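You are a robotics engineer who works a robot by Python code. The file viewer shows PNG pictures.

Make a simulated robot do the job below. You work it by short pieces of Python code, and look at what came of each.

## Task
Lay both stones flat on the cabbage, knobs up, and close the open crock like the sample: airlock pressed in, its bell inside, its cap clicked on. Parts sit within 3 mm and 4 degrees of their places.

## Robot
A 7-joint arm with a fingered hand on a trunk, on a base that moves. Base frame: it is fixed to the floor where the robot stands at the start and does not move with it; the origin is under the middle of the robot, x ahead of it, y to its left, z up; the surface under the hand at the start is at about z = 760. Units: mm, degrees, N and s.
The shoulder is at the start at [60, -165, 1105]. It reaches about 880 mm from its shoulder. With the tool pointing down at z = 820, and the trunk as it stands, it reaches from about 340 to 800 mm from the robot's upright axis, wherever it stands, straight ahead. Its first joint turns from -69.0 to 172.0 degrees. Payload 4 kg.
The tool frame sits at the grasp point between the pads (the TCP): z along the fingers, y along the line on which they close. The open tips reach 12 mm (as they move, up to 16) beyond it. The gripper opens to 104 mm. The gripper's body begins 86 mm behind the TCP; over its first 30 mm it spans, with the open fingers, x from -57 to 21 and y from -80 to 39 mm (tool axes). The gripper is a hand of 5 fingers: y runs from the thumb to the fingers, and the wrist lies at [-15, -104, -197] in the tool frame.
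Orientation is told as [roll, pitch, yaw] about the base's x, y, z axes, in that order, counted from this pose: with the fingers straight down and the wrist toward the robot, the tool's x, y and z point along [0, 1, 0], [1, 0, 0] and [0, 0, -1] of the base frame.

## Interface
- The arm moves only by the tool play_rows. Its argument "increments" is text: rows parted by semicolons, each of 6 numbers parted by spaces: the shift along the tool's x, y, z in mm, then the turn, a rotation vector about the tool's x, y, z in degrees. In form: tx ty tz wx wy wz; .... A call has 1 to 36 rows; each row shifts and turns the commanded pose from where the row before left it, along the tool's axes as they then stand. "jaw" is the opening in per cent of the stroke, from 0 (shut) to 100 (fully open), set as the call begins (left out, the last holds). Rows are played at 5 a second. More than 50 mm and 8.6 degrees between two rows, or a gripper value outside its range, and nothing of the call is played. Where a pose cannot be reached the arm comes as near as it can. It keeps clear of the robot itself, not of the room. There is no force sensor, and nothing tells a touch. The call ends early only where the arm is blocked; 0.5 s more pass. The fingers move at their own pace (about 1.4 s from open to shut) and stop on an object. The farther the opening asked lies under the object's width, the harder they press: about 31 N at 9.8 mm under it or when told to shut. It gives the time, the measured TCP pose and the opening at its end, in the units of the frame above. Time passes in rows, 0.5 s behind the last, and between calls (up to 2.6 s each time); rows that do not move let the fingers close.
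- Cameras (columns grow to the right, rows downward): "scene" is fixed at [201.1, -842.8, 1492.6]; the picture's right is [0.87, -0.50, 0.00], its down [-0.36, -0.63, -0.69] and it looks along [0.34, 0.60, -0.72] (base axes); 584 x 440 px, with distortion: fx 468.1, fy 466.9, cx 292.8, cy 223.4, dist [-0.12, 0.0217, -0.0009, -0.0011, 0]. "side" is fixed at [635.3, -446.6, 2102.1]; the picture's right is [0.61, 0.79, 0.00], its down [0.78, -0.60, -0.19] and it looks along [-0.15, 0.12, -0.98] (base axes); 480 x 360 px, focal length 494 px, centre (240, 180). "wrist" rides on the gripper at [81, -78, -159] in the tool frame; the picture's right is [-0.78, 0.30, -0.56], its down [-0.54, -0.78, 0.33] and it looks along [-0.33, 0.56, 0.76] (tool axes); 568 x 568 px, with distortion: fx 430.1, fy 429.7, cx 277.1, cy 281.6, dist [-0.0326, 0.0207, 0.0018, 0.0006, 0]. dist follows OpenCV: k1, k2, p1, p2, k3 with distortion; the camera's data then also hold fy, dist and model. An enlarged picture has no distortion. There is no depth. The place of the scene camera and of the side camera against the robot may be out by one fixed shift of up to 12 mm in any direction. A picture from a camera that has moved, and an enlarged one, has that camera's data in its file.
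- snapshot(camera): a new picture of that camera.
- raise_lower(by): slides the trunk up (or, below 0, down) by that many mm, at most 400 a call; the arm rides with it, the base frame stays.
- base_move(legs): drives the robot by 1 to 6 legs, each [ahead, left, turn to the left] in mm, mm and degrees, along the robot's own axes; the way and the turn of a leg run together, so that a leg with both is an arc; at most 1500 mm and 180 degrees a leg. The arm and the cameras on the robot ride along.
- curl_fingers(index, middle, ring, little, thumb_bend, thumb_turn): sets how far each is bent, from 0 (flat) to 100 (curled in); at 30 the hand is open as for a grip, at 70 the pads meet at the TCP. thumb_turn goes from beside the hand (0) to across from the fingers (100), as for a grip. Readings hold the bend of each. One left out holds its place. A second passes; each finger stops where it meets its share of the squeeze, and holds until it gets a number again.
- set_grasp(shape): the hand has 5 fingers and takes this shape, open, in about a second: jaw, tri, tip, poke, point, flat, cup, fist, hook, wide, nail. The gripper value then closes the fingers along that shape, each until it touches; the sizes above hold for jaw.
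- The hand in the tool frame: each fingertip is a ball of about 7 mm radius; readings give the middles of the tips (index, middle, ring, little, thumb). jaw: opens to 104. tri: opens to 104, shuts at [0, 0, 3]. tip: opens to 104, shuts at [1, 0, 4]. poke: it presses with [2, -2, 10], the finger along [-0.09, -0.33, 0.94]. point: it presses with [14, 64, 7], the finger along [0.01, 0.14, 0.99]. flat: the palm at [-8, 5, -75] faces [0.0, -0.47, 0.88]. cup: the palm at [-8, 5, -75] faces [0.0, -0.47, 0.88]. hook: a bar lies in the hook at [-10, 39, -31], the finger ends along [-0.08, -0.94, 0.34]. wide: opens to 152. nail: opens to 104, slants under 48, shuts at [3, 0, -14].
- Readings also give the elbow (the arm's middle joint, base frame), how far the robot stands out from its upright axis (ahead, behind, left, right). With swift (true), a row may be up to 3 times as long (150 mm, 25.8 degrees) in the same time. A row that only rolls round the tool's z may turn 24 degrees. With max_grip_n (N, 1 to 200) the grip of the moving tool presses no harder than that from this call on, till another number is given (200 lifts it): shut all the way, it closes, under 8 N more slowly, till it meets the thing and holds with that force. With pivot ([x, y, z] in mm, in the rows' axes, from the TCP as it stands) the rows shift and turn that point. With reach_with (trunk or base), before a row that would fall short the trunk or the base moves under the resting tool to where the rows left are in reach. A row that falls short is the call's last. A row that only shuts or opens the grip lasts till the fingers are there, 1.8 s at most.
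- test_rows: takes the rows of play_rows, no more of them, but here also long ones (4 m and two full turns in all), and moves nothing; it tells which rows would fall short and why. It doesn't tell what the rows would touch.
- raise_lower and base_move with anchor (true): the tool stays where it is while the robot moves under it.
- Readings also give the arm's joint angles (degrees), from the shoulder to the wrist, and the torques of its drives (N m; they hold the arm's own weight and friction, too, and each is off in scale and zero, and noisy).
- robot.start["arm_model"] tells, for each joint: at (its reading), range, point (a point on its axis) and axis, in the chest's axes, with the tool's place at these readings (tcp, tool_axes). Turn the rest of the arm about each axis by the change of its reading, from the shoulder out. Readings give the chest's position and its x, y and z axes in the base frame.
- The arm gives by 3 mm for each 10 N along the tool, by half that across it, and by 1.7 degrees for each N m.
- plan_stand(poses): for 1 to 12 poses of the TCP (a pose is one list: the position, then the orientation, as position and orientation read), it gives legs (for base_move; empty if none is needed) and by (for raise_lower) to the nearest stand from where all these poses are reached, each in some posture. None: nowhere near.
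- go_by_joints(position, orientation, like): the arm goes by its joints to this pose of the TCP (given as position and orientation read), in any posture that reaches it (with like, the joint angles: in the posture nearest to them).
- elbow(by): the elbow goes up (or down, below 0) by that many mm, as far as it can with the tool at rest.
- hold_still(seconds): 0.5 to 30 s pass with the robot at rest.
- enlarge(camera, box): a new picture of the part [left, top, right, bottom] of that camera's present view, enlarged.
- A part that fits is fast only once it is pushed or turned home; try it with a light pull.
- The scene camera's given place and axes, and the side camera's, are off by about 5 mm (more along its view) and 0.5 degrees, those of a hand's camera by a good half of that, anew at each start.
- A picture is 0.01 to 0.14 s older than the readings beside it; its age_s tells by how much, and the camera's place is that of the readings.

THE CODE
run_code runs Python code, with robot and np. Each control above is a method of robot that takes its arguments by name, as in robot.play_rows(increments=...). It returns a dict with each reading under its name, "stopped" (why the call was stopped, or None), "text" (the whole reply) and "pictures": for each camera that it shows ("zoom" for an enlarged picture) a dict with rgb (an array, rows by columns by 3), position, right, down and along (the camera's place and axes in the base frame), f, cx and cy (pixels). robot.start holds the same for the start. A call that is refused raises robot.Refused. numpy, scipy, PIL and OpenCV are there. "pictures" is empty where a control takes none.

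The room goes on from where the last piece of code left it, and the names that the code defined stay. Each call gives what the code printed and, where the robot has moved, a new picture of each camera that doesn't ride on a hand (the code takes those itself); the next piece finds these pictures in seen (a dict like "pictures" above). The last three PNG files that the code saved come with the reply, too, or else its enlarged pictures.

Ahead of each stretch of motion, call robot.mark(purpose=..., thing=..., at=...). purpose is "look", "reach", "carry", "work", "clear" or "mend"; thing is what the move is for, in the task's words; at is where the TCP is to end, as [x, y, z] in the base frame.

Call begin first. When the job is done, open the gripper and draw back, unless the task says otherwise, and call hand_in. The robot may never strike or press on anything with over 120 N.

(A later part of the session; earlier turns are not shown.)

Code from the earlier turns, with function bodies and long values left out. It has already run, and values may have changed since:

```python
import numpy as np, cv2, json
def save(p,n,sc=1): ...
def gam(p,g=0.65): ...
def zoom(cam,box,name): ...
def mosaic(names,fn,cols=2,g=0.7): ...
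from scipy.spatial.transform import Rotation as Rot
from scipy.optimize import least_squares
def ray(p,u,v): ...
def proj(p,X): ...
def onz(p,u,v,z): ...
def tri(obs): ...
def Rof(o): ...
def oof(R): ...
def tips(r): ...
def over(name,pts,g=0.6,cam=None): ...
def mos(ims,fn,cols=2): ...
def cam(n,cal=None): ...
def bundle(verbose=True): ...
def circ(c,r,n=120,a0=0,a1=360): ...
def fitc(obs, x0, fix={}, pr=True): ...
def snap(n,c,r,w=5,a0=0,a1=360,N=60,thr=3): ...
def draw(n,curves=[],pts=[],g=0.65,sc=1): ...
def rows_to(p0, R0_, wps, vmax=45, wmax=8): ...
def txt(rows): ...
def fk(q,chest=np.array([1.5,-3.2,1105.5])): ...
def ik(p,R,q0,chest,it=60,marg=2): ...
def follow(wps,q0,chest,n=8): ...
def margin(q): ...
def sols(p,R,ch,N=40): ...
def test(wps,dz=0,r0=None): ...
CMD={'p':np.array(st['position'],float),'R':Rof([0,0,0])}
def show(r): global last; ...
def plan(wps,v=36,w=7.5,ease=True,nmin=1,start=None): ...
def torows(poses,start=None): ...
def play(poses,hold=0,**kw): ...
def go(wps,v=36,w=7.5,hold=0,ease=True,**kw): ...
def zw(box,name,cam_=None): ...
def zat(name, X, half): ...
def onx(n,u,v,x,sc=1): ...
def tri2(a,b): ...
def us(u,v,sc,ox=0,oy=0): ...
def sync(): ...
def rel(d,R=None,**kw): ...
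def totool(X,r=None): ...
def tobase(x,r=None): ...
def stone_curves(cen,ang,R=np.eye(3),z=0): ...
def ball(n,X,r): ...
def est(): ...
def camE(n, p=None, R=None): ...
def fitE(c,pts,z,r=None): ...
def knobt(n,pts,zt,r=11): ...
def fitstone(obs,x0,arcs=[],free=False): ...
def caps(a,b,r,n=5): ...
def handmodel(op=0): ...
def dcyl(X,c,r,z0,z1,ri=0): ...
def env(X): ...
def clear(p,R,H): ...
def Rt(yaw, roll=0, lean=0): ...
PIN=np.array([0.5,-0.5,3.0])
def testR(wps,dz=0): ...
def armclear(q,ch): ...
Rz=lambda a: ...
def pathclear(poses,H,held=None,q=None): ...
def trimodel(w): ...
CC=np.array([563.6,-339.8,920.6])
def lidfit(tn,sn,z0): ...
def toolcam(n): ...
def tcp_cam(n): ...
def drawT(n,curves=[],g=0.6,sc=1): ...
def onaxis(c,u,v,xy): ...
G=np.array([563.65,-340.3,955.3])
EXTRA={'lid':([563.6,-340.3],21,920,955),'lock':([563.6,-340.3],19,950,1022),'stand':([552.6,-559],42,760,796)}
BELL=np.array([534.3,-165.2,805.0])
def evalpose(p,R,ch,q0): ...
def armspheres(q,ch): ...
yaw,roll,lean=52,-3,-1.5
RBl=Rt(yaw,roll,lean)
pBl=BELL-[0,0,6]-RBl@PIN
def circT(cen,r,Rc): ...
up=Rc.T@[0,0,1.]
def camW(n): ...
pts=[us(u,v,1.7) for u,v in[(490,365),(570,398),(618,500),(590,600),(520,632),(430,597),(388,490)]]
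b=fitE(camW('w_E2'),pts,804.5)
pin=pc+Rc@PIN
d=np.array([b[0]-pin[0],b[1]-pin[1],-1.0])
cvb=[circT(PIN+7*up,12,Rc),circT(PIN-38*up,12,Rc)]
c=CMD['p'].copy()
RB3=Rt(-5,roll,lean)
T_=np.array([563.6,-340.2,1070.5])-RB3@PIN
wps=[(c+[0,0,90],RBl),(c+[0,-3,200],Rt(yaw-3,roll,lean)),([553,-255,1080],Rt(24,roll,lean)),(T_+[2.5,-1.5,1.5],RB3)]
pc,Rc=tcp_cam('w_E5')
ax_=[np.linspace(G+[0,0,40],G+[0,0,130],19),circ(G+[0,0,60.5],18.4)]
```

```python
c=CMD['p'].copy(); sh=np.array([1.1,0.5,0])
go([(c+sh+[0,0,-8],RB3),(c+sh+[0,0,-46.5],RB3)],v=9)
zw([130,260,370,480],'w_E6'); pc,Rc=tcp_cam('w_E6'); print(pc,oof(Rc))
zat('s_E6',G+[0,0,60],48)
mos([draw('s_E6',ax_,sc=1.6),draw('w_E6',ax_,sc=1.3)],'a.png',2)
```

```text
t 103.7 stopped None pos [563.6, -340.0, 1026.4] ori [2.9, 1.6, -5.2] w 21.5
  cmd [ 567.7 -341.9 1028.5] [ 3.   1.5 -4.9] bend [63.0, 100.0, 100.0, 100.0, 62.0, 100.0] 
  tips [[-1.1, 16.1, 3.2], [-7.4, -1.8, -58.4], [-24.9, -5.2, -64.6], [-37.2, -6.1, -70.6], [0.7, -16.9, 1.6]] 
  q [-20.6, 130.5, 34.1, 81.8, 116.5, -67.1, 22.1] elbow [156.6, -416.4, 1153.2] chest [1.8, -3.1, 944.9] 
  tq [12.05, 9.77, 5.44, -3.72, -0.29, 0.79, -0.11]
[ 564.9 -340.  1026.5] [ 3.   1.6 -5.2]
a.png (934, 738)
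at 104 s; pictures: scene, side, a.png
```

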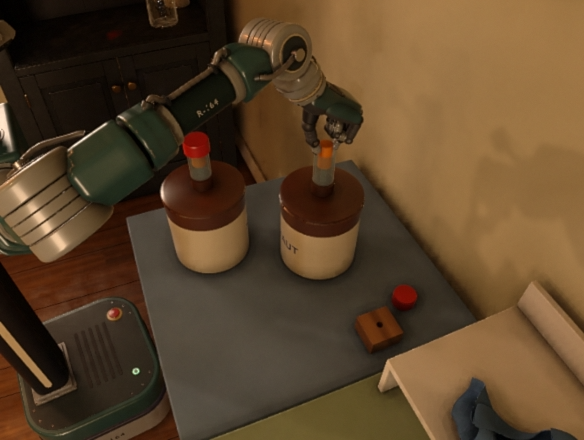

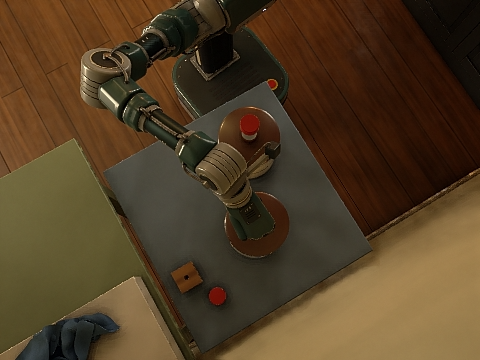

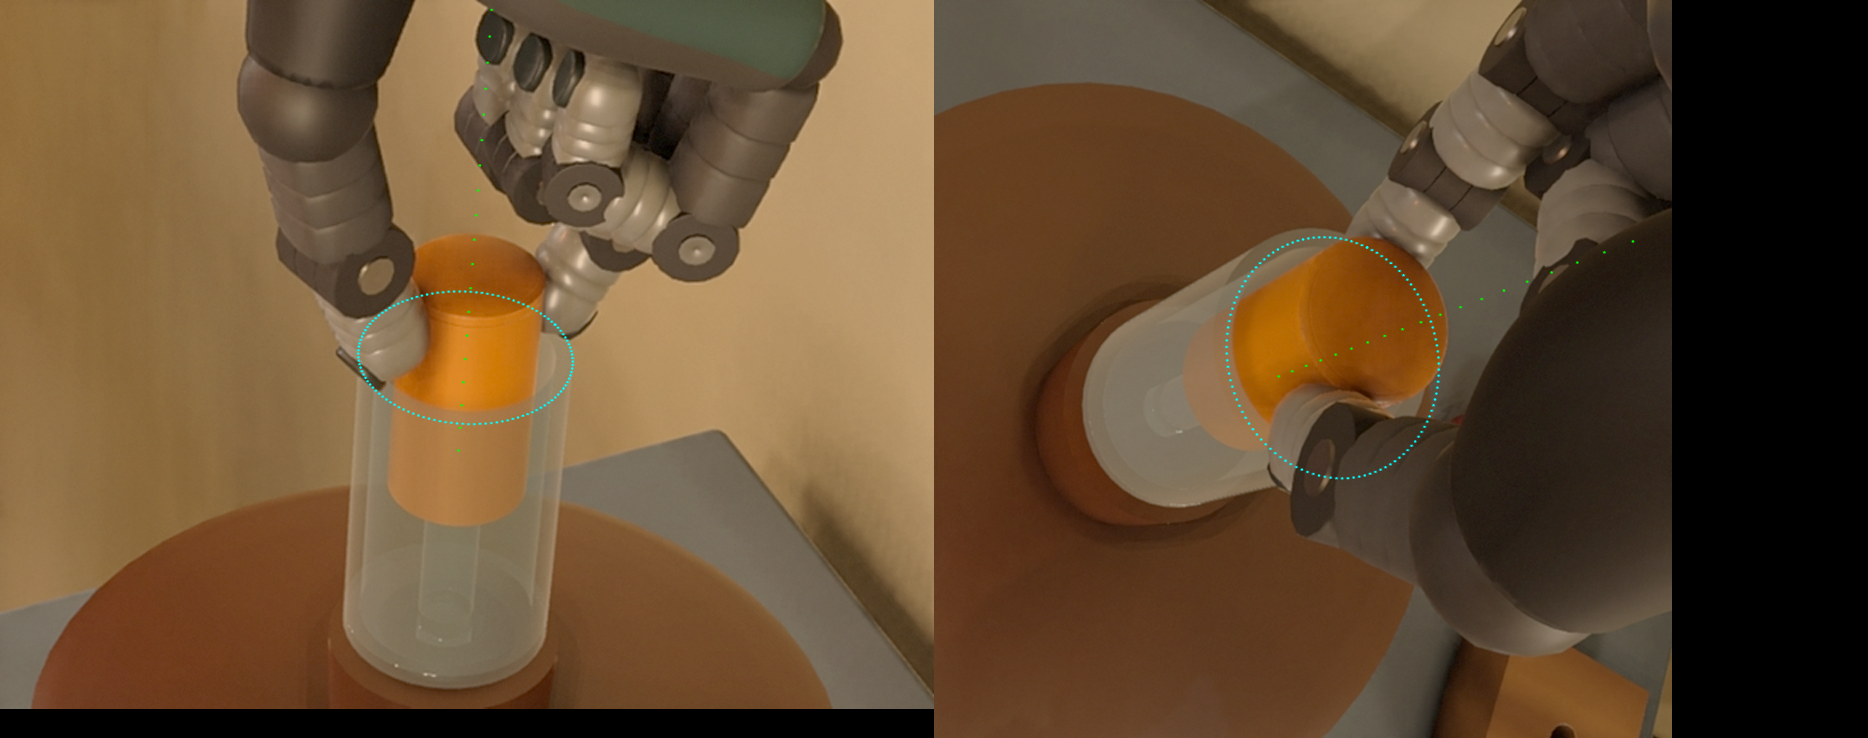

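```python
robot.mark(purpose='clear',thing='bell',at=[564,-341,1056])
play([],hold=2,jaw=40)
rel([0,0,28],v=20)
zat('s_E7',G+[0,0,60],48); zw([130,260,370,480],'w_E7')
mos([draw('s_E7',ax_+[circ(G+[0,0,24.7],12,40,150,330)],sc=1.6),draw('w_E7',ax_,sc=1.3)],'a.png',2)
_env=env
def env(X):
    D=_env(X); e1=np.array([.992,-.127]); e2=np.array([.127,.992]); Y=X[:,:2]-[552.8,-558.9]
    d=np.stack([np.abs(Y@e1)-30,np.abs(Y@e2)-30,X[:,2]-795.5],-1)
    D['stand']=np.linalg.norm(np.maximum(d,0),axis=1)+np.minimum(d.max(1),0)
    D['crock']=dcyl(X,CC,76.5,760,927); return D
EXTRA['lock']=([563.6,-340.3],19,950,1026)
CAP=np.array([638.9,-525.7,782.0]); HC=trimodel(60)
for yaw,roll in[(-10,-8),(-20,-8),(-30,-5),(-40,0),(-45,0),(-50,0),(-55,0),(-60,0),(-45,-3)]:
    R=Rt(yaw,roll,0); p=CAP-[0,0,10.5]-R@np.array([0,.7,3.7])
    wps=[([600,-450,1030],Rt(-5+(yaw+5)*.6,roll,0)),(p+[0,0,130],R),(p,R)]
    print(yaw,roll,testR(wps)[:60],end=' '); pathclear(plan(wps,v=25,w=8),HC)
```

```text
t 105.3 stopped None pos [563.7, -340.1, 1026.7] ori [2.9, 1.6, -5.2] w 43.1
  cmd [ 567.7 -341.9 1028.5] [ 3.   1.5 -4.9] bend [53.0, 93.0, 95.0, 97.0, 53.0, 100.0] 
  tips [[0.1, 28.3, 4.3], [-9.2, -4.0, -48.2], [-25.3, -7.3, -55.7], [-36.3, -7.7, -63.2], [0.2, -27.0, 3.1]] 
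  q [-20.6, 130.5, 34.1, 81.7, 116.5, -67.1, 22.1] elbow [155.4, -417.3, 1152.4] chest [1.7, -3.2, 944.9] 
  tq [11.57, 10.14, 5.56, -4.2, -0.2, 0.75, -0.14]
t 106.2 stopped None pos [564.7, -340.1, 1053.4] ori [2.9, 1.6, -5.2] w 43.0
  cmd [ 567.7 -341.9 1056.5] [ 3.   1.5 -4.9] bend [53.0, 93.0, 95.0, 96.0, 53.0, 100.0] 
  tips [[0.1, 28.3, 4.3], [-9.2, -4.0, -48.2], [-25.3, -7.3, -55.7], [-35.6, -8.2, -61.9], [0.2, -27.0, 3.1]] 
  q [-20.7, 132.7, 35.8, 77.1, 118.7, -70.2, 19.9] elbow [159.9, -405.2, 1162.0] chest [1.8, -3.1, 944.9] 
  tq [11.43, 10.17, 5.65, -4.59, -0.13, 0.66, -0.18]
a.png (934, 738)
-10 -8 ok {'hand crock': 25.9, 'hand wall': 59.5, 'arm shelf': 55.8, 'hand shelf': 57.4, 'hand lock': 23.0, 'hand stand': 3.7} q [-61. 120.  40.  54. 130. -43.  -9.] elbow [ 226. -453. 1020.]
-20 -8 ok {'hand crock': 18.1, 'hand lock': 23.0, 'hand stand': 10.4} q [-56. 121.  33.  60. 120. -39.  10.] elbow [ 222. -451. 1034.]
-30 -5 ok {'arm crock': 36.0, 'hand crock': 8.7, 'hand lid': 50.7, 'hand lock': 22.9, 'hand stand': 19.4} q [-52. 125.  25.  64. 109. -37.  32.] elbow [ 229. -440. 1056.]
-40 0 ok {'arm crock': 10.2, 'hand crock': 4.4, 'arm lid': 51.2, 'hand lid': 52.6, 'arm lock': 51.1, 'hand lock': 22.9, 'hand stand': 29.0} q [-51. 131.  19.  66. 101. -41.  51.] elbow [ 249. -417. 1075.]
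-45 0 ok {'arm crock': 6.2, 'hand crock': 9.9, 'arm lid': 44.2, 'hand lid': 59.9, 'arm lock': 44.1, 'hand lock': 22.9, 'hand stand': 28.7} q [-51. 133.  18.  65. 100. -42.  58.] elbow [ 256. -410. 1079.]
-50 0 ok {'arm crock': 4.5, 'hand crock': 17.1, 'arm lid': 37.5, 'hand lid': 55.5, 'arm lock': 37.5, 'hand lock': 22.8, 'hand stand': 27.6} q [-52. 135.  17.  65. 100. -44.  63.] elbow [ 263. -402. 1082.]
-55 0 ok {'arm crock': 3.3, 'hand crock': 13.4, 'arm lid': 31.2, 'hand lid': 49.0, 'arm lock': 31.8, 'hand lock': 22.7, 'hand stand': 26.4} q [-52. 136.  16.  64. 100. -47.  69.] elbow [ 270. -395. 1084.]
-60 0 ok {'arm crock': 1.9, 'hand crock': 9.7, 'arm lid': 25.8, 'hand lid': 43.5, 'arm lock': 27.1, 'hand lock': 22.4, 'hand stand': 24.9} q [-53. 138.  15.  63. 101. -49.  73.] elbow [ 278. -387. 1084.]
-45 -3 ok {'arm crock': 9.0, 'hand crock': 12.4, 'arm lid': 51.9, 'hand lid': 59.7, 'arm lock': 51.7, 'hand lock': 22.8, 'hand stand': 26.1} q [-51. 131.  18.  66. 101. -40.  58.] elbow [ 248. -416. 1077.]
at 106 s; pictures: scene, side, a.png
```

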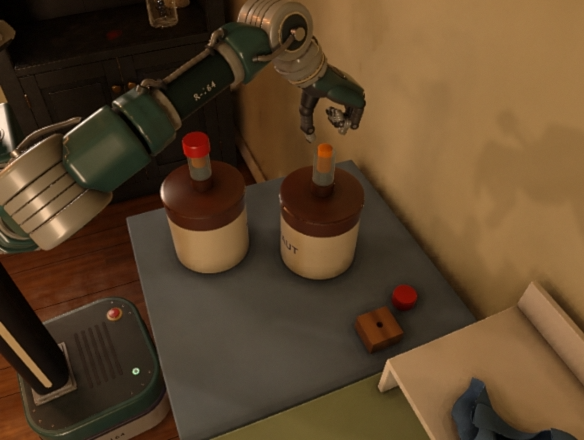

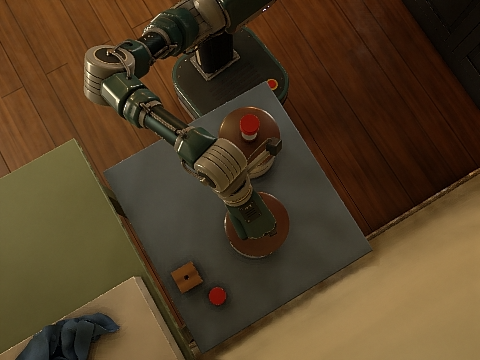

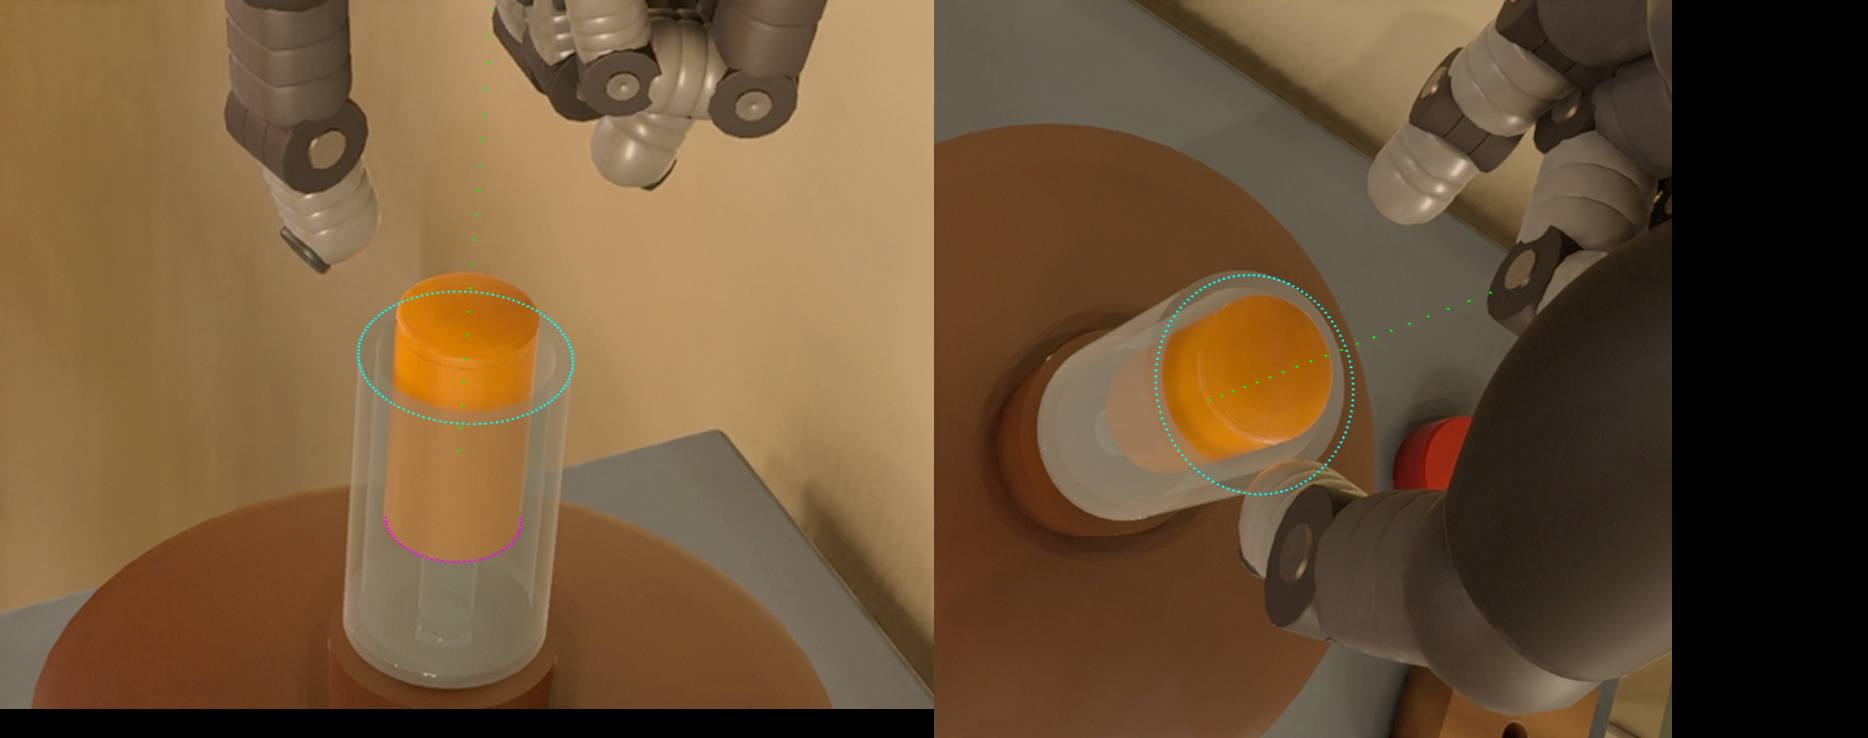

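```python
yaw,roll=-21,-7
RCp=Rt(yaw,roll,1); TRI=np.array([0,.7,3.6]); pC=CAP-[0,0,10.5]-RCp@TRI
OFF=np.array([-3.5,1.0,-1.5])
wps=[([595,-440,1035],Rt(-14,-5,0)),(pC-OFF+[-3,4,130],RCp),(pC-OFF+[0,0,36],RCp)]
pathclear(plan(wps,v=25),HC)
robot.mark(purpose='reach',thing='cap',at=pC.tolist())
show(robot.set_grasp(shape='tri'))
go(wps,v=34,jaw=58,max_grip_n=200)
zw([100,230,400,530],'w_C1'); pc,Rc=tcp_cam('w_C1'); print(pc,oof(Rc))
zat('t_C1',[590,-450,900],70)
mos([draw('w_C1',[circ(CAP,22),circ(CAP-[0,0,22],22)],sc=1.6),draw('t_C1',sc=1.7)],'a.png',2)
```

```text
{'hand crock': 46.7, 'hand lock': 23.1, 'hand stand': 24.2} q [-52. 122.  32.  60. 118. -42.  13.] elbow [ 219. -448. 1050.]
t 107.1 stopped None pos [564.6, -340.4, 1053.9] ori [2.9, 1.6, -5.2] w 92.6
  cmd [ 567.7 -341.9 1056.5] [ 3.   1.5 -4.9] bend [32.0, 34.0, 95.0, 96.0, 35.0, 98.0] 
  tips [[6.8, 58.2, 2.2], [-9.6, 54.4, 3.3], [-25.3, -7.3, -55.7], [-35.6, -8.2, -61.9], [0.2, -58.4, 1.9]] 
  q [-20.7, 132.7, 35.8, 77.0, 118.7, -70.3, 19.8] elbow [161.2, -408.0, 1161.3] chest [1.8, -3.1, 944.9] 
  tq [11.69, 9.62, 5.4, -4.17, -0.17, 0.79, -0.15]
t 110.2 stopped None pos [637.9, -526.3, 808.8] ori [7.1, -0.9, -21.1] w 59.1
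  cmd [ 641.5 -526.8  812.6] [  7.   -1.  -21.1] bend [47.0, 47.0, 95.0, 96.0, 48.0, 100.0] 
  tips [[9.8, 37.3, 4.1], [-9.0, 37.1, 4.7], [-25.3, -7.3, -55.7], [-36.4, -8.1, -61.2], [0.5, -37.5, 3.1]] 
  q [-50.0, 120.8, 31.8, 62.5, 114.7, -41.9, 15.6] elbow [210.6, -450.8, 1048.5] chest [1.3, -3.5, 945.3] 
  tq [14.62, 9.45, 5.65, -3.59, -0.05, 0.79, -0.13]
[ 638.1 -527.6  807.6] [  7.   -0.9 -21.2]
a.png (909, 909)
at 110 s; pictures: scene, side, a.png
```

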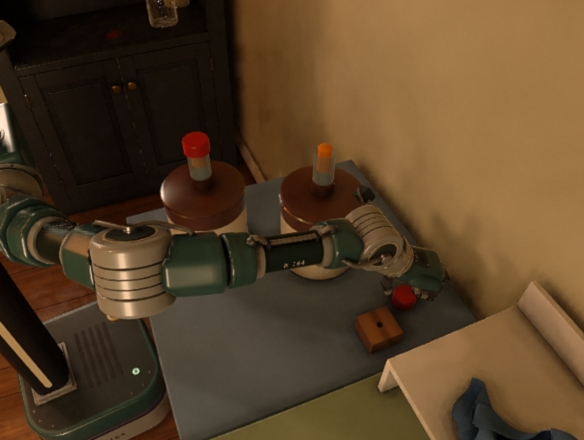

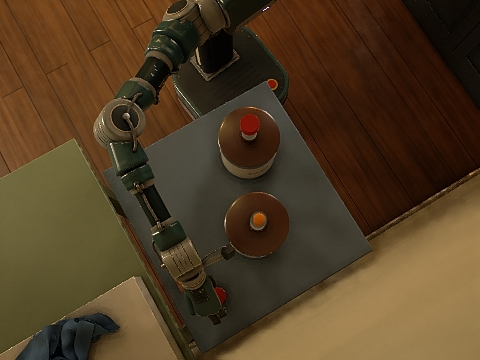

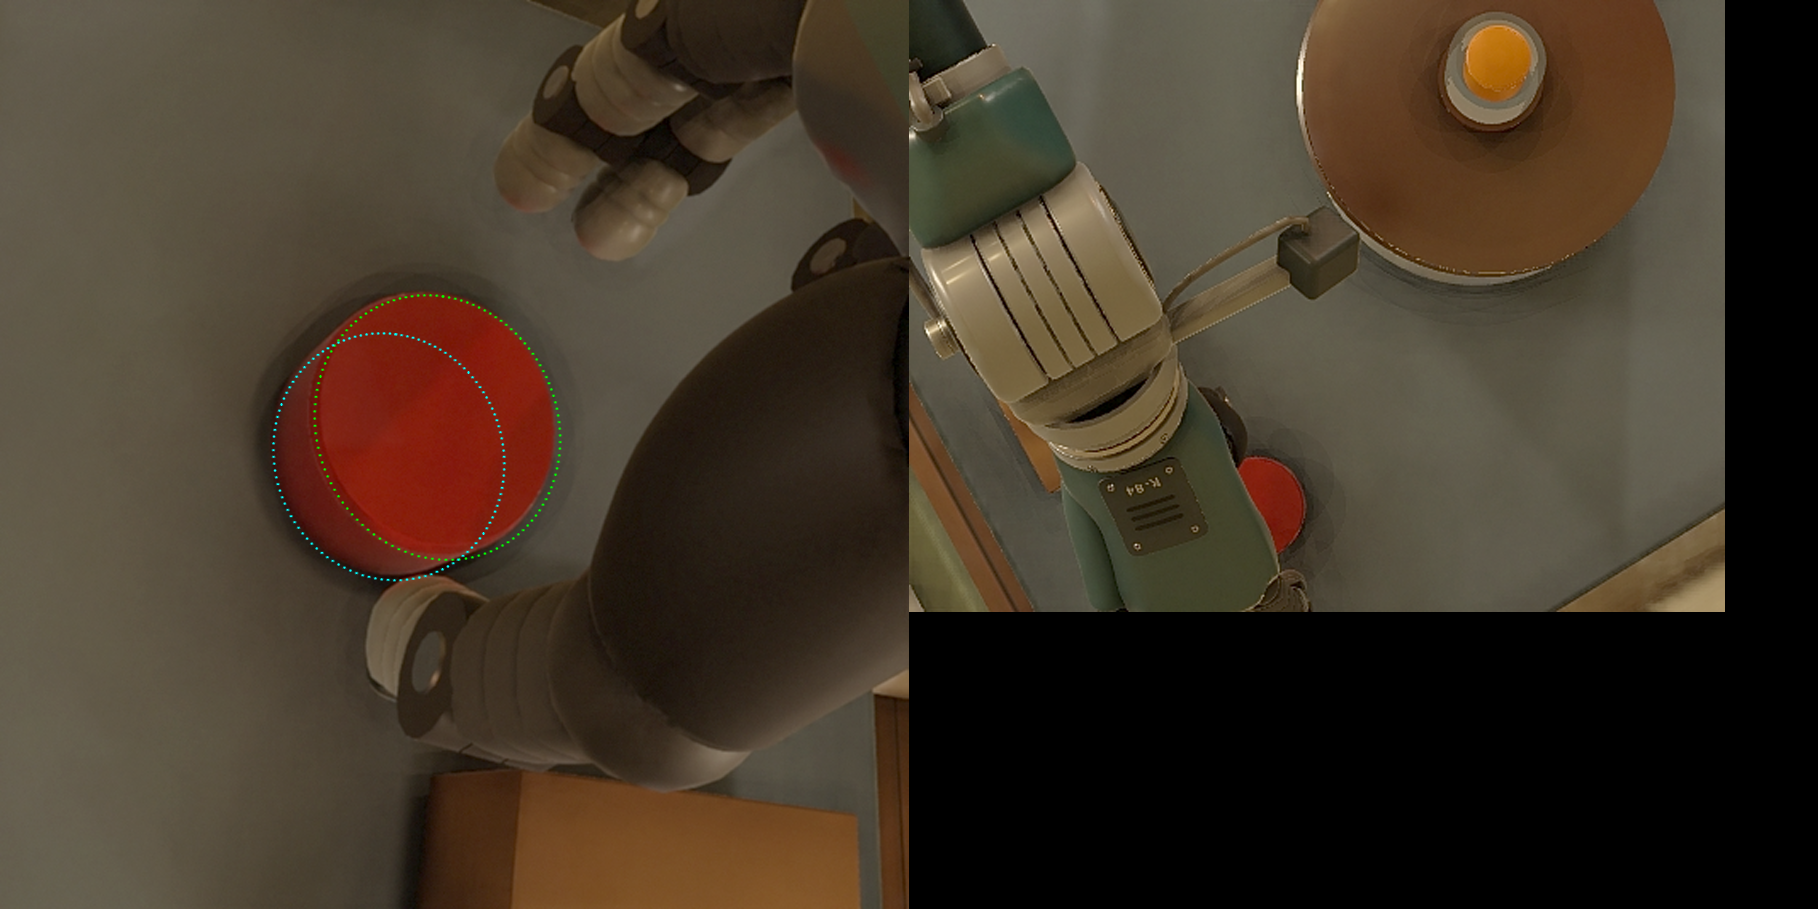

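```python
pts=[us(u,v,1.6) for u,v in[(420,292),(505,325),(557,430),(530,520),(450,557),(360,520),(310,410)]]
b=fitE(camW('w_C1'),pts,781.5); g=pc+Rc@TRI; print(b,g)
d=np.array([b[0]-g[0],b[1]-g[1],771.3-(g[2]+0.5)]); print(d)
c=CMD['p'].copy()
go([(c+[d[0],d[1],-8],RCp),(c+d,RCp)],v=13)
zw([130,230,400,500],'w_C2'); pc,Rc=tcp_cam('w_C2'); print(pc,oof(Rc)); up=Rc.T@[0,0,1.]
cvc=[circT(TRI+10.5*up,22,Rc),circT(TRI-11.3*up,22,Rc)]
mos([drawT('w_C2',cvc,sc=1.7)],'a.png',1)
```

```text
[ 639.4 -525.4  781.5   22.1] [ 638.9 -527.5  804. ]
[  0.4   2.  -33.2]
t 111.5 stopped None pos [638.6, -524.4, 777.2] ori [7.1, -0.9, -21.1] w 59.1
  cmd [ 642.  -524.8  779.3] [  7.   -1.  -21.1] bend [47.0, 47.0, 95.0, 96.0, 48.0, 100.0] 
  tips [[9.8, 37.3, 4.1], [-9.0, 37.1, 4.7], [-25.3, -7.3, -55.7], [-36.4, -8.1, -61.2], [0.5, -37.5, 3.1]] 
  q [-53.3, 120.5, 31.5, 63.5, 114.3, -37.9, 16.8] elbow [214.1, -452.0, 1039.2] chest [1.4, -3.5, 945.3] 
  tq [14.0, 9.63, 5.91, -3.65, 0.03, 0.86, -0.19]
[ 639.4 -524.   776.4] [  7.1  -0.8 -21.2]
a.png (966, 966)
at 112 s; pictures: scene, side, a.png
```

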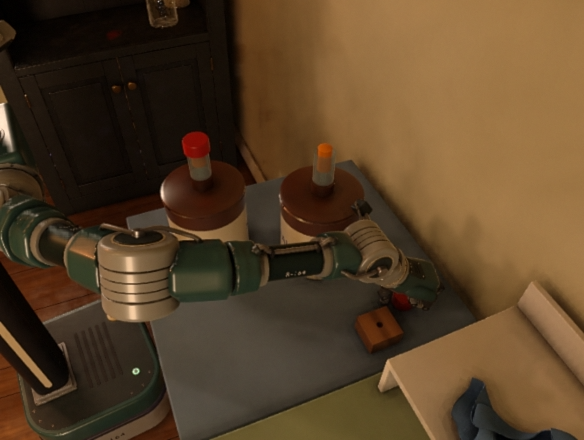

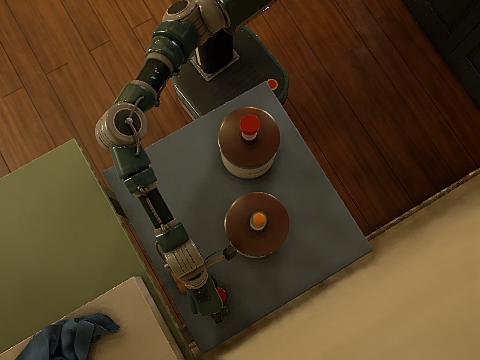

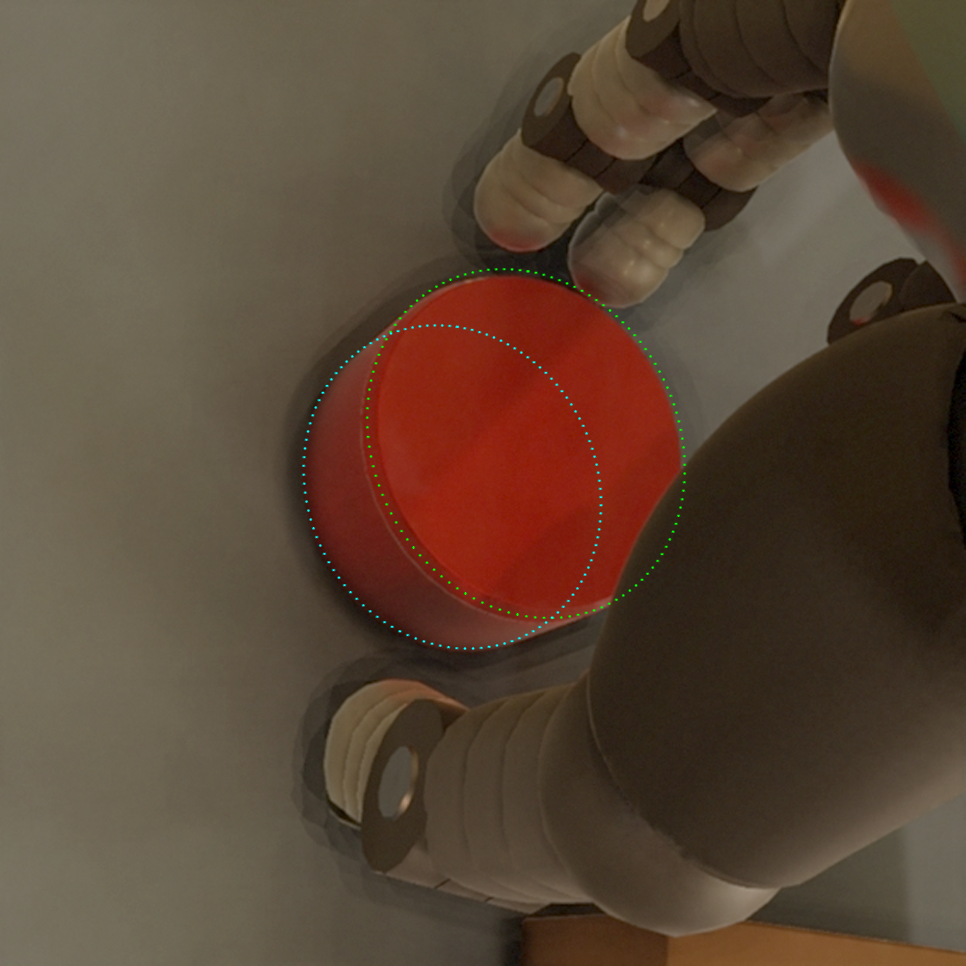

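```python
rel([0,-0.4,-0.6],hold=4,jaw=29)
zw([130,230,400,500],'w_C3')
robot.mark(purpose='carry',thing='cap',at=[563.6,-340.3,1050])
rel([0,0,24],v=8,ease=False)
zw([130,230,400,500],'w_C4'); pc,Rc=tcp_cam('w_C4'); print(pc,oof(Rc))
mos([drawT('w_C3',cvc,sc=1.5),drawT('w_C4',cvc,sc=1.5)],'a.png',2)
```

```text
t 113.6 stopped None pos [639.1, -524.2, 776.9] ori [7.1, -0.9, -21.1] w 35.8
  cmd [ 642.  -525.2  778.7] [  7.   -1.  -21.1] bend [56.0, 56.0, 100.0, 100.0, 56.0, 100.0] 
  tips [[7.4, 25.5, 3.2], [-9.7, 25.9, 4.7], [-25.3, -4.8, -65.3], [-36.4, -4.8, -70.4], [0.5, -26.2, 2.5]] 
  q [-53.3, 120.5, 31.4, 63.7, 114.2, -37.8, 16.9] elbow [214.1, -452.0, 1039.2] chest [1.4, -3.6, 945.3] 
  tq [14.35, 9.1, 5.71, -3.54, -0.07, 0.86, -0.14]
t 114.8 stopped None pos [637.6, -525.1, 802.0] ori [7.1, -0.9, -21.1] w 35.7
  cmd [ 642.  -525.2  802.7] [  7.   -1.  -21.1] bend [56.0, 56.0, 100.0, 100.0, 56.0, 100.0] 
  tips [[9.1, 24.9, 3.7], [-9.7, 25.9, 4.7], [-25.5, -3.6, -64.6], [-36.4, -4.8, -70.4], [0.5, -26.2, 2.5]] 
  q [-50.7, 120.7, 31.8, 63.1, 114.2, -41.0, 16.4] elbow [212.1, -455.1, 1046.6] chest [1.3, -3.5, 945.3] 
  tq [14.94, 9.82, 5.67, -3.4, -0.05, 0.79, -0.16]
[ 637.3 -525.4  802.1] [  6.9  -0.9 -21.2]
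a.png (852, 852)
at 115 s; pictures: scene, side, a.png
```

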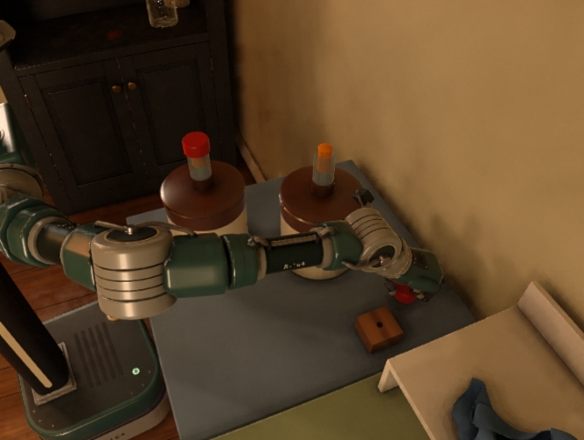

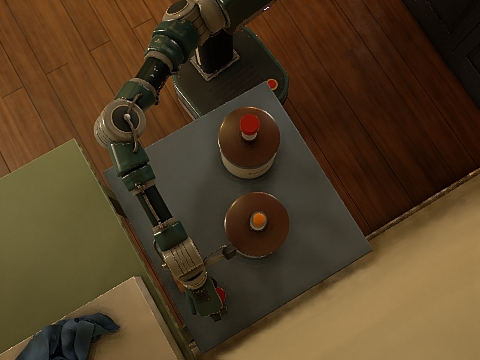

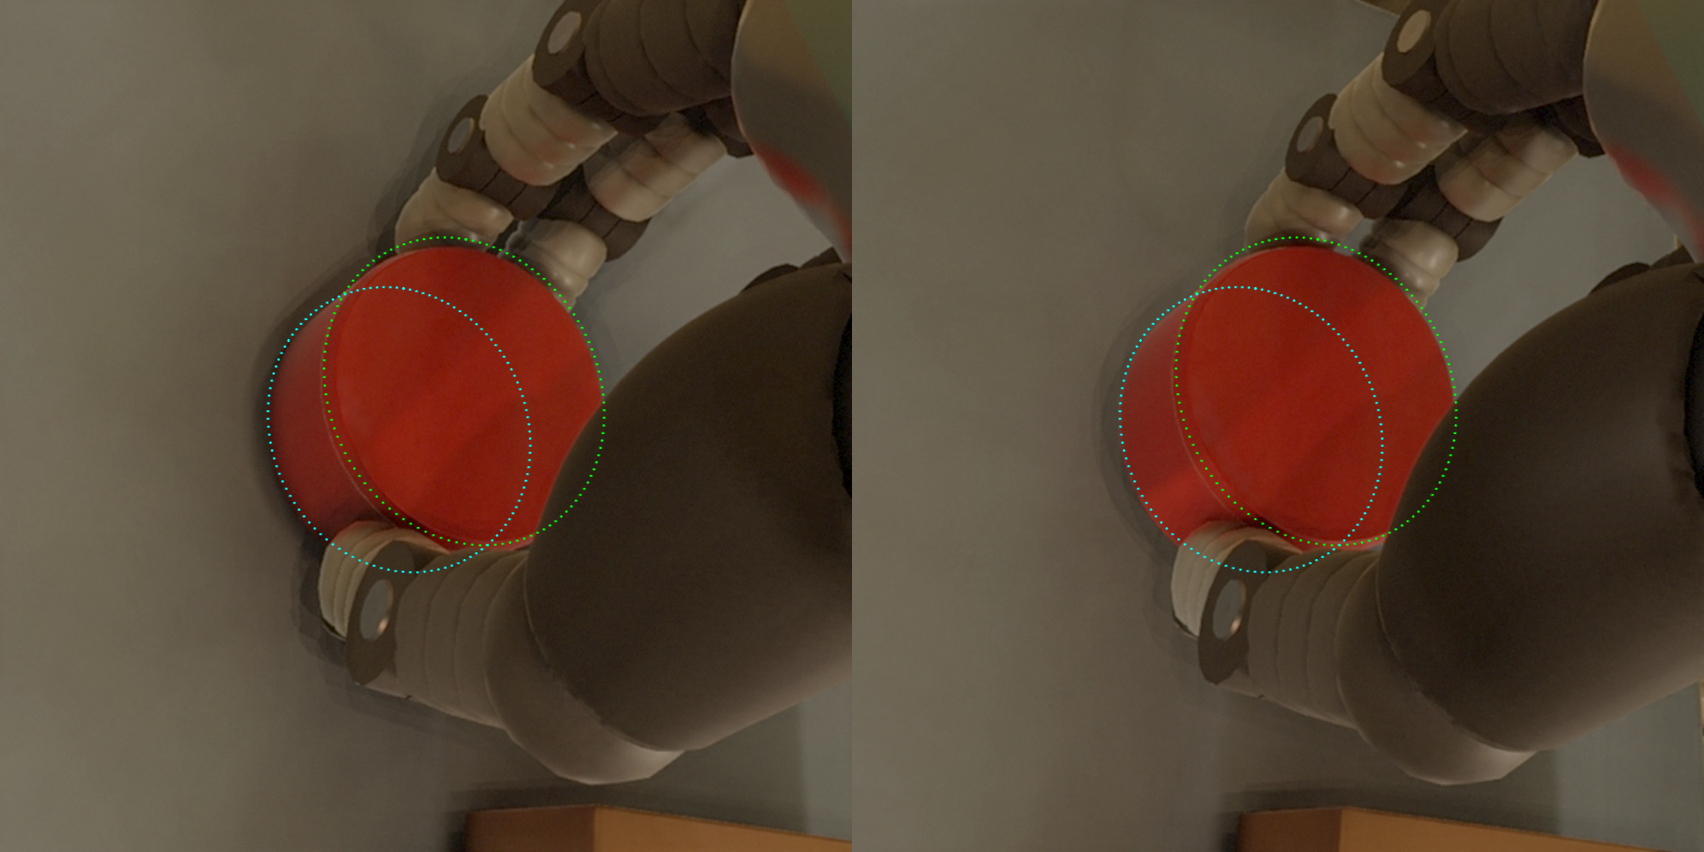

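```python
c=CMD['p'].copy(); RC2=Rt(-12,roll,1)
capc=np.array([-0.5,0.0,3.6])
T_=np.array([563.6,-340.2,1046])-RC2@capc
wps=[(c+[-2,2,90],RCp),([618,-470,1020],Rt(-18,roll,1)),([580,-380,1062],Rt(-14,roll,1)),(T_+[3.0,-0.8,1.5],RC2)]
pathclear(plan(wps,v=25),trimodel(36))
go(wps,v=32)
zw([130,260,370,480],'w_C5'); pc,Rc=tcp_cam('w_C5'); print(pc,oof(Rc))
zat('s_C5',G+[0,0,75],48)
mos([draw('s_C5',ax_,sc=2)],'a.png',1)
mos([draw('w_C5',ax_,sc=1.7)],'b.png',1)
```

```text
{'hand crock': 48.6, 'hand lock': 14.4, 'hand stand': 32.4} q [-19. 130.  35.  81. 115. -67.  30.] elbow [ 151. -418. 1156.]
t 118.0 stopped None pos [563.9, -341.6, 1051.4] ori [6.7, -1.1, -12.5] w 35.5
  cmd [ 566.6 -340.9 1051.1] [  7.   -1.  -12.1] bend [56.0, 56.0, 100.0, 100.0, 56.0, 100.0] 
  tips [[9.1, 24.9, 3.7], [-9.7, 25.9, 4.7], [-25.5, -3.6, -64.6], [-36.4, -4.8, -70.4], [0.5, -26.2, 2.5]] 
  q [-17.8, 130.4, 33.7, 82.3, 114.6, -66.8, 31.0] elbow [145.9, -416.9, 1160.6] chest [0.6, -3.4, 946.8] 
  tq [10.64, 9.8, 5.81, -4.42, -0.2, 0.71, -0.2]
[ 564.9 -342.4 1049.5] [  6.9  -1.2 -12.5]
a.png (1168, 886)
b.png (966, 966)
at 118 s; pictures: scene, side, a.png, b.png
```

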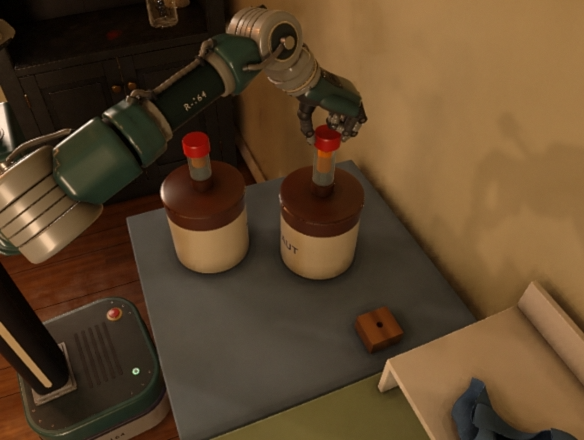

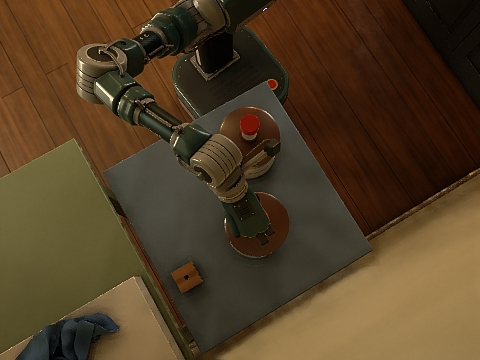

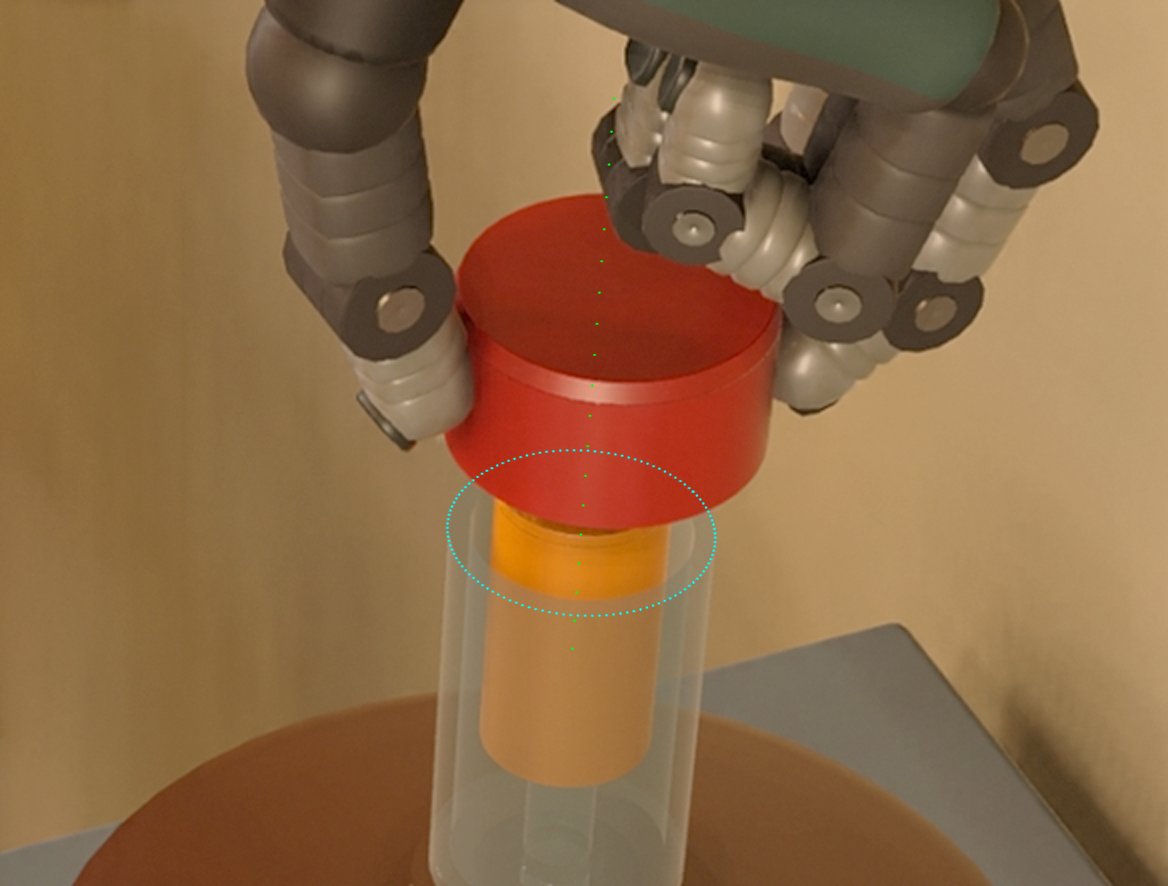

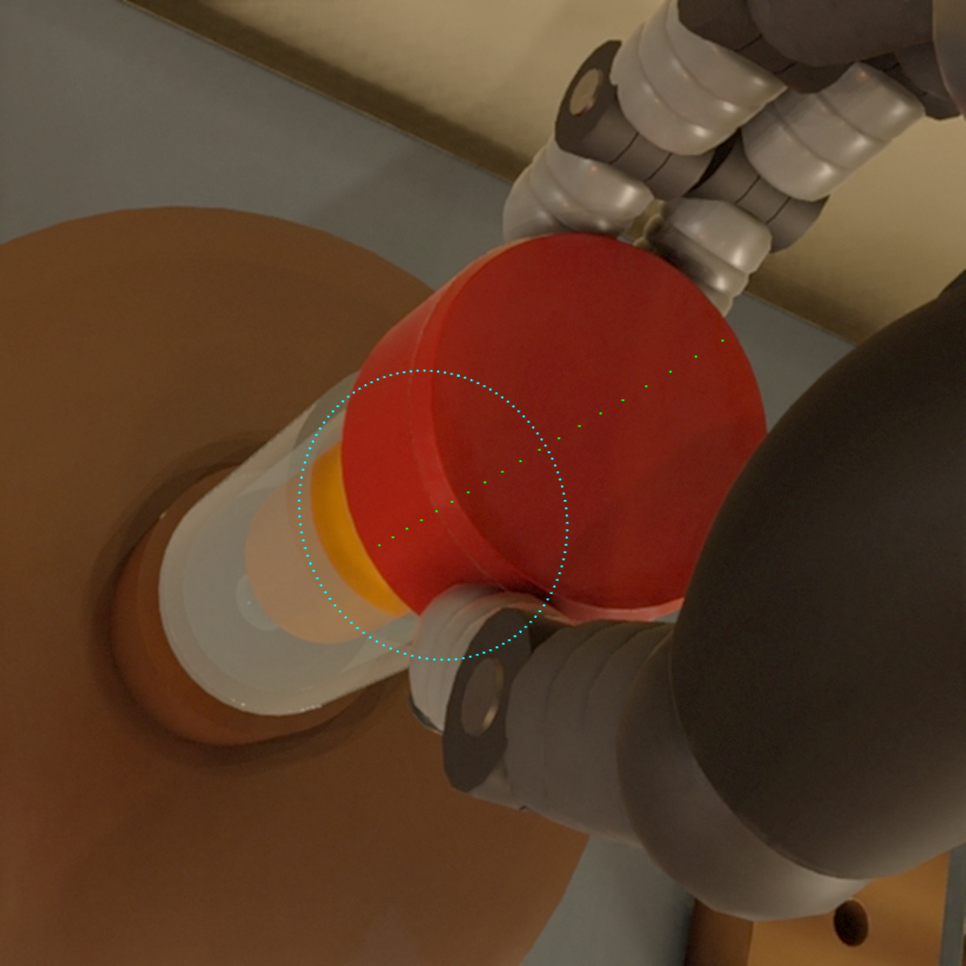

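```python
def capfit(sn,wn,S,W,z0):
    cs=cam(sn); cw0=camW(wn)
    def res(x):
        cw=dict(cw0); cw['position']=cw0['position']+x[:3]
        R=Rot.from_rotvec([x[6],x[7],0],degrees=True).as_matrix(); p=x[3:6]; r=[]
        for c,D in((cs,S),(cw,W)):
            for k,pts in D.items():
                for u,v in pts:
                    o,d=ray(c,u,v)
                    if k=='lb': Q=o+d*(956.3-o[2])/d[2]; r.append(np.hypot(*(Q[:2]-x[8:10]))-18.4)
                    elif k=='side':
                        n=np.cross(d,[0,0,1.]); n/=np.linalg.norm(n); r.append(abs((np.append(x[8:10],0)-o)@n)-18.4)
                    else:
                        zz,rr={'top':(0,x[10]),'ch':(-x[12],x[11]),'bot':(-x[13],x[11])}[k]
                        o=R.T@(o-p); d=R.T@d; Q=o+d*(zz-o[2])/d[2]; r.append(np.hypot(Q[0],Q[1])-rr)
        return np.array(r+list(x[:3]/4)+[(x[8]-563.6)/2,(x[9]+340.2)/2,(x[12]-2)/2,(x[13]-22.5)/2])
    s=least_squares(res,[0,0,0,565,-342,z0,0,0,563.6,-340.2,20.5,22,2,22.5],loss='soft_l1',f_scale=.4)
    x=s.x; print('camshift',x[:3],'cap',x[3:6],'tilt',x[6:8],'lock',x[8:10],'dims',x[10:],'rms',s.fun.std().round(2)); return x
U=lambda L,sc:[us(u,v,sc) for u,v in L]
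S={'top':U([(590,195),(500,221),(458,280),(500,347),(620,381),(730,357),(778,300)],2),'ch':U([(500,368),(620,404),(730,378)],2),'bot':U([(447,445),(500,503),(610,529),(720,505),(767,450)],2),
   'side':U([(444,580),(430,850),(711,580),(686,860)],2)}
W={'top':U([(575,234),(680,273),(766,420),(620,608),(520,568),(450,480),(431,390),(470,280)],1.7),'ch':U([(409,400),(430,495),(490,575),(620,621)],1.7),'bot':U([(342,440),(362,540),(410,608),(355,375)],1.7),
   'lb':U([(160,590),(175,530),(190,675),(280,715)],1.7),'side':U([(230,477),(320,400),(360,687),(405,667)],1.7)}
x=capfit('s_C5','w_C5',S,W,1057)
```

```text
camshift [-1.  -1.3  0.6] cap [ 564.1 -343.6 1058.2] tilt [ 0.3 -0.3] lock [ 563.9 -340.1] dims [20.7 22.   2.3 22.9] rms 0.18
at 118 s; pictures: none, as the robot has not moved
```

```python
c=CMD['p'].copy(); sh=np.array([0.2,2.5,0])
play([(c+sh+[0,0,-z],RC2) for z in(3,10,16.5)])
zw([130,260,370,480],'w_C6'); pc,Rc=tcp_cam('w_C6'); print(pc,oof(Rc))
zat('s_C6',G+[0,0,75],48)
mos([draw('s_C6',ax_,sc=2)],'a.png',1)
mos([draw('w_C6',[],sc=1.7)],'b.png',1)
```

```text
t 119.2 stopped None pos [563.3, -338.6, 1033.0] ori [6.9, -0.9, -12.5] w 35.5
  cmd [ 566.8 -338.4 1034.6] [  7.   -1.  -12.1] bend [56.0, 56.0, 100.0, 100.0, 56.0, 100.0] 
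  tips [[9.1, 24.9, 3.7], [-9.7, 25.9, 4.7], [-25.5, -3.6, -64.6], [-36.4, -4.8, -70.4], [0.5, -26.2, 2.5]] 
  q [-17.8, 129.3, 32.8, 85.1, 113.1, -64.9, 32.8] elbow [144.4, -422.5, 1152.4] chest [0.7, -3.5, 946.8] 
  tq [11.41, 10.98, 5.94, -3.83, -0.29, 0.8, -0.13]
[ 564.8 -338.7 1032.6] [  7.   -1.  -12.4]
a.png (1168, 886)
b.png (966, 966)
at 119 s; pictures: scene, side, a.png, b.png
```

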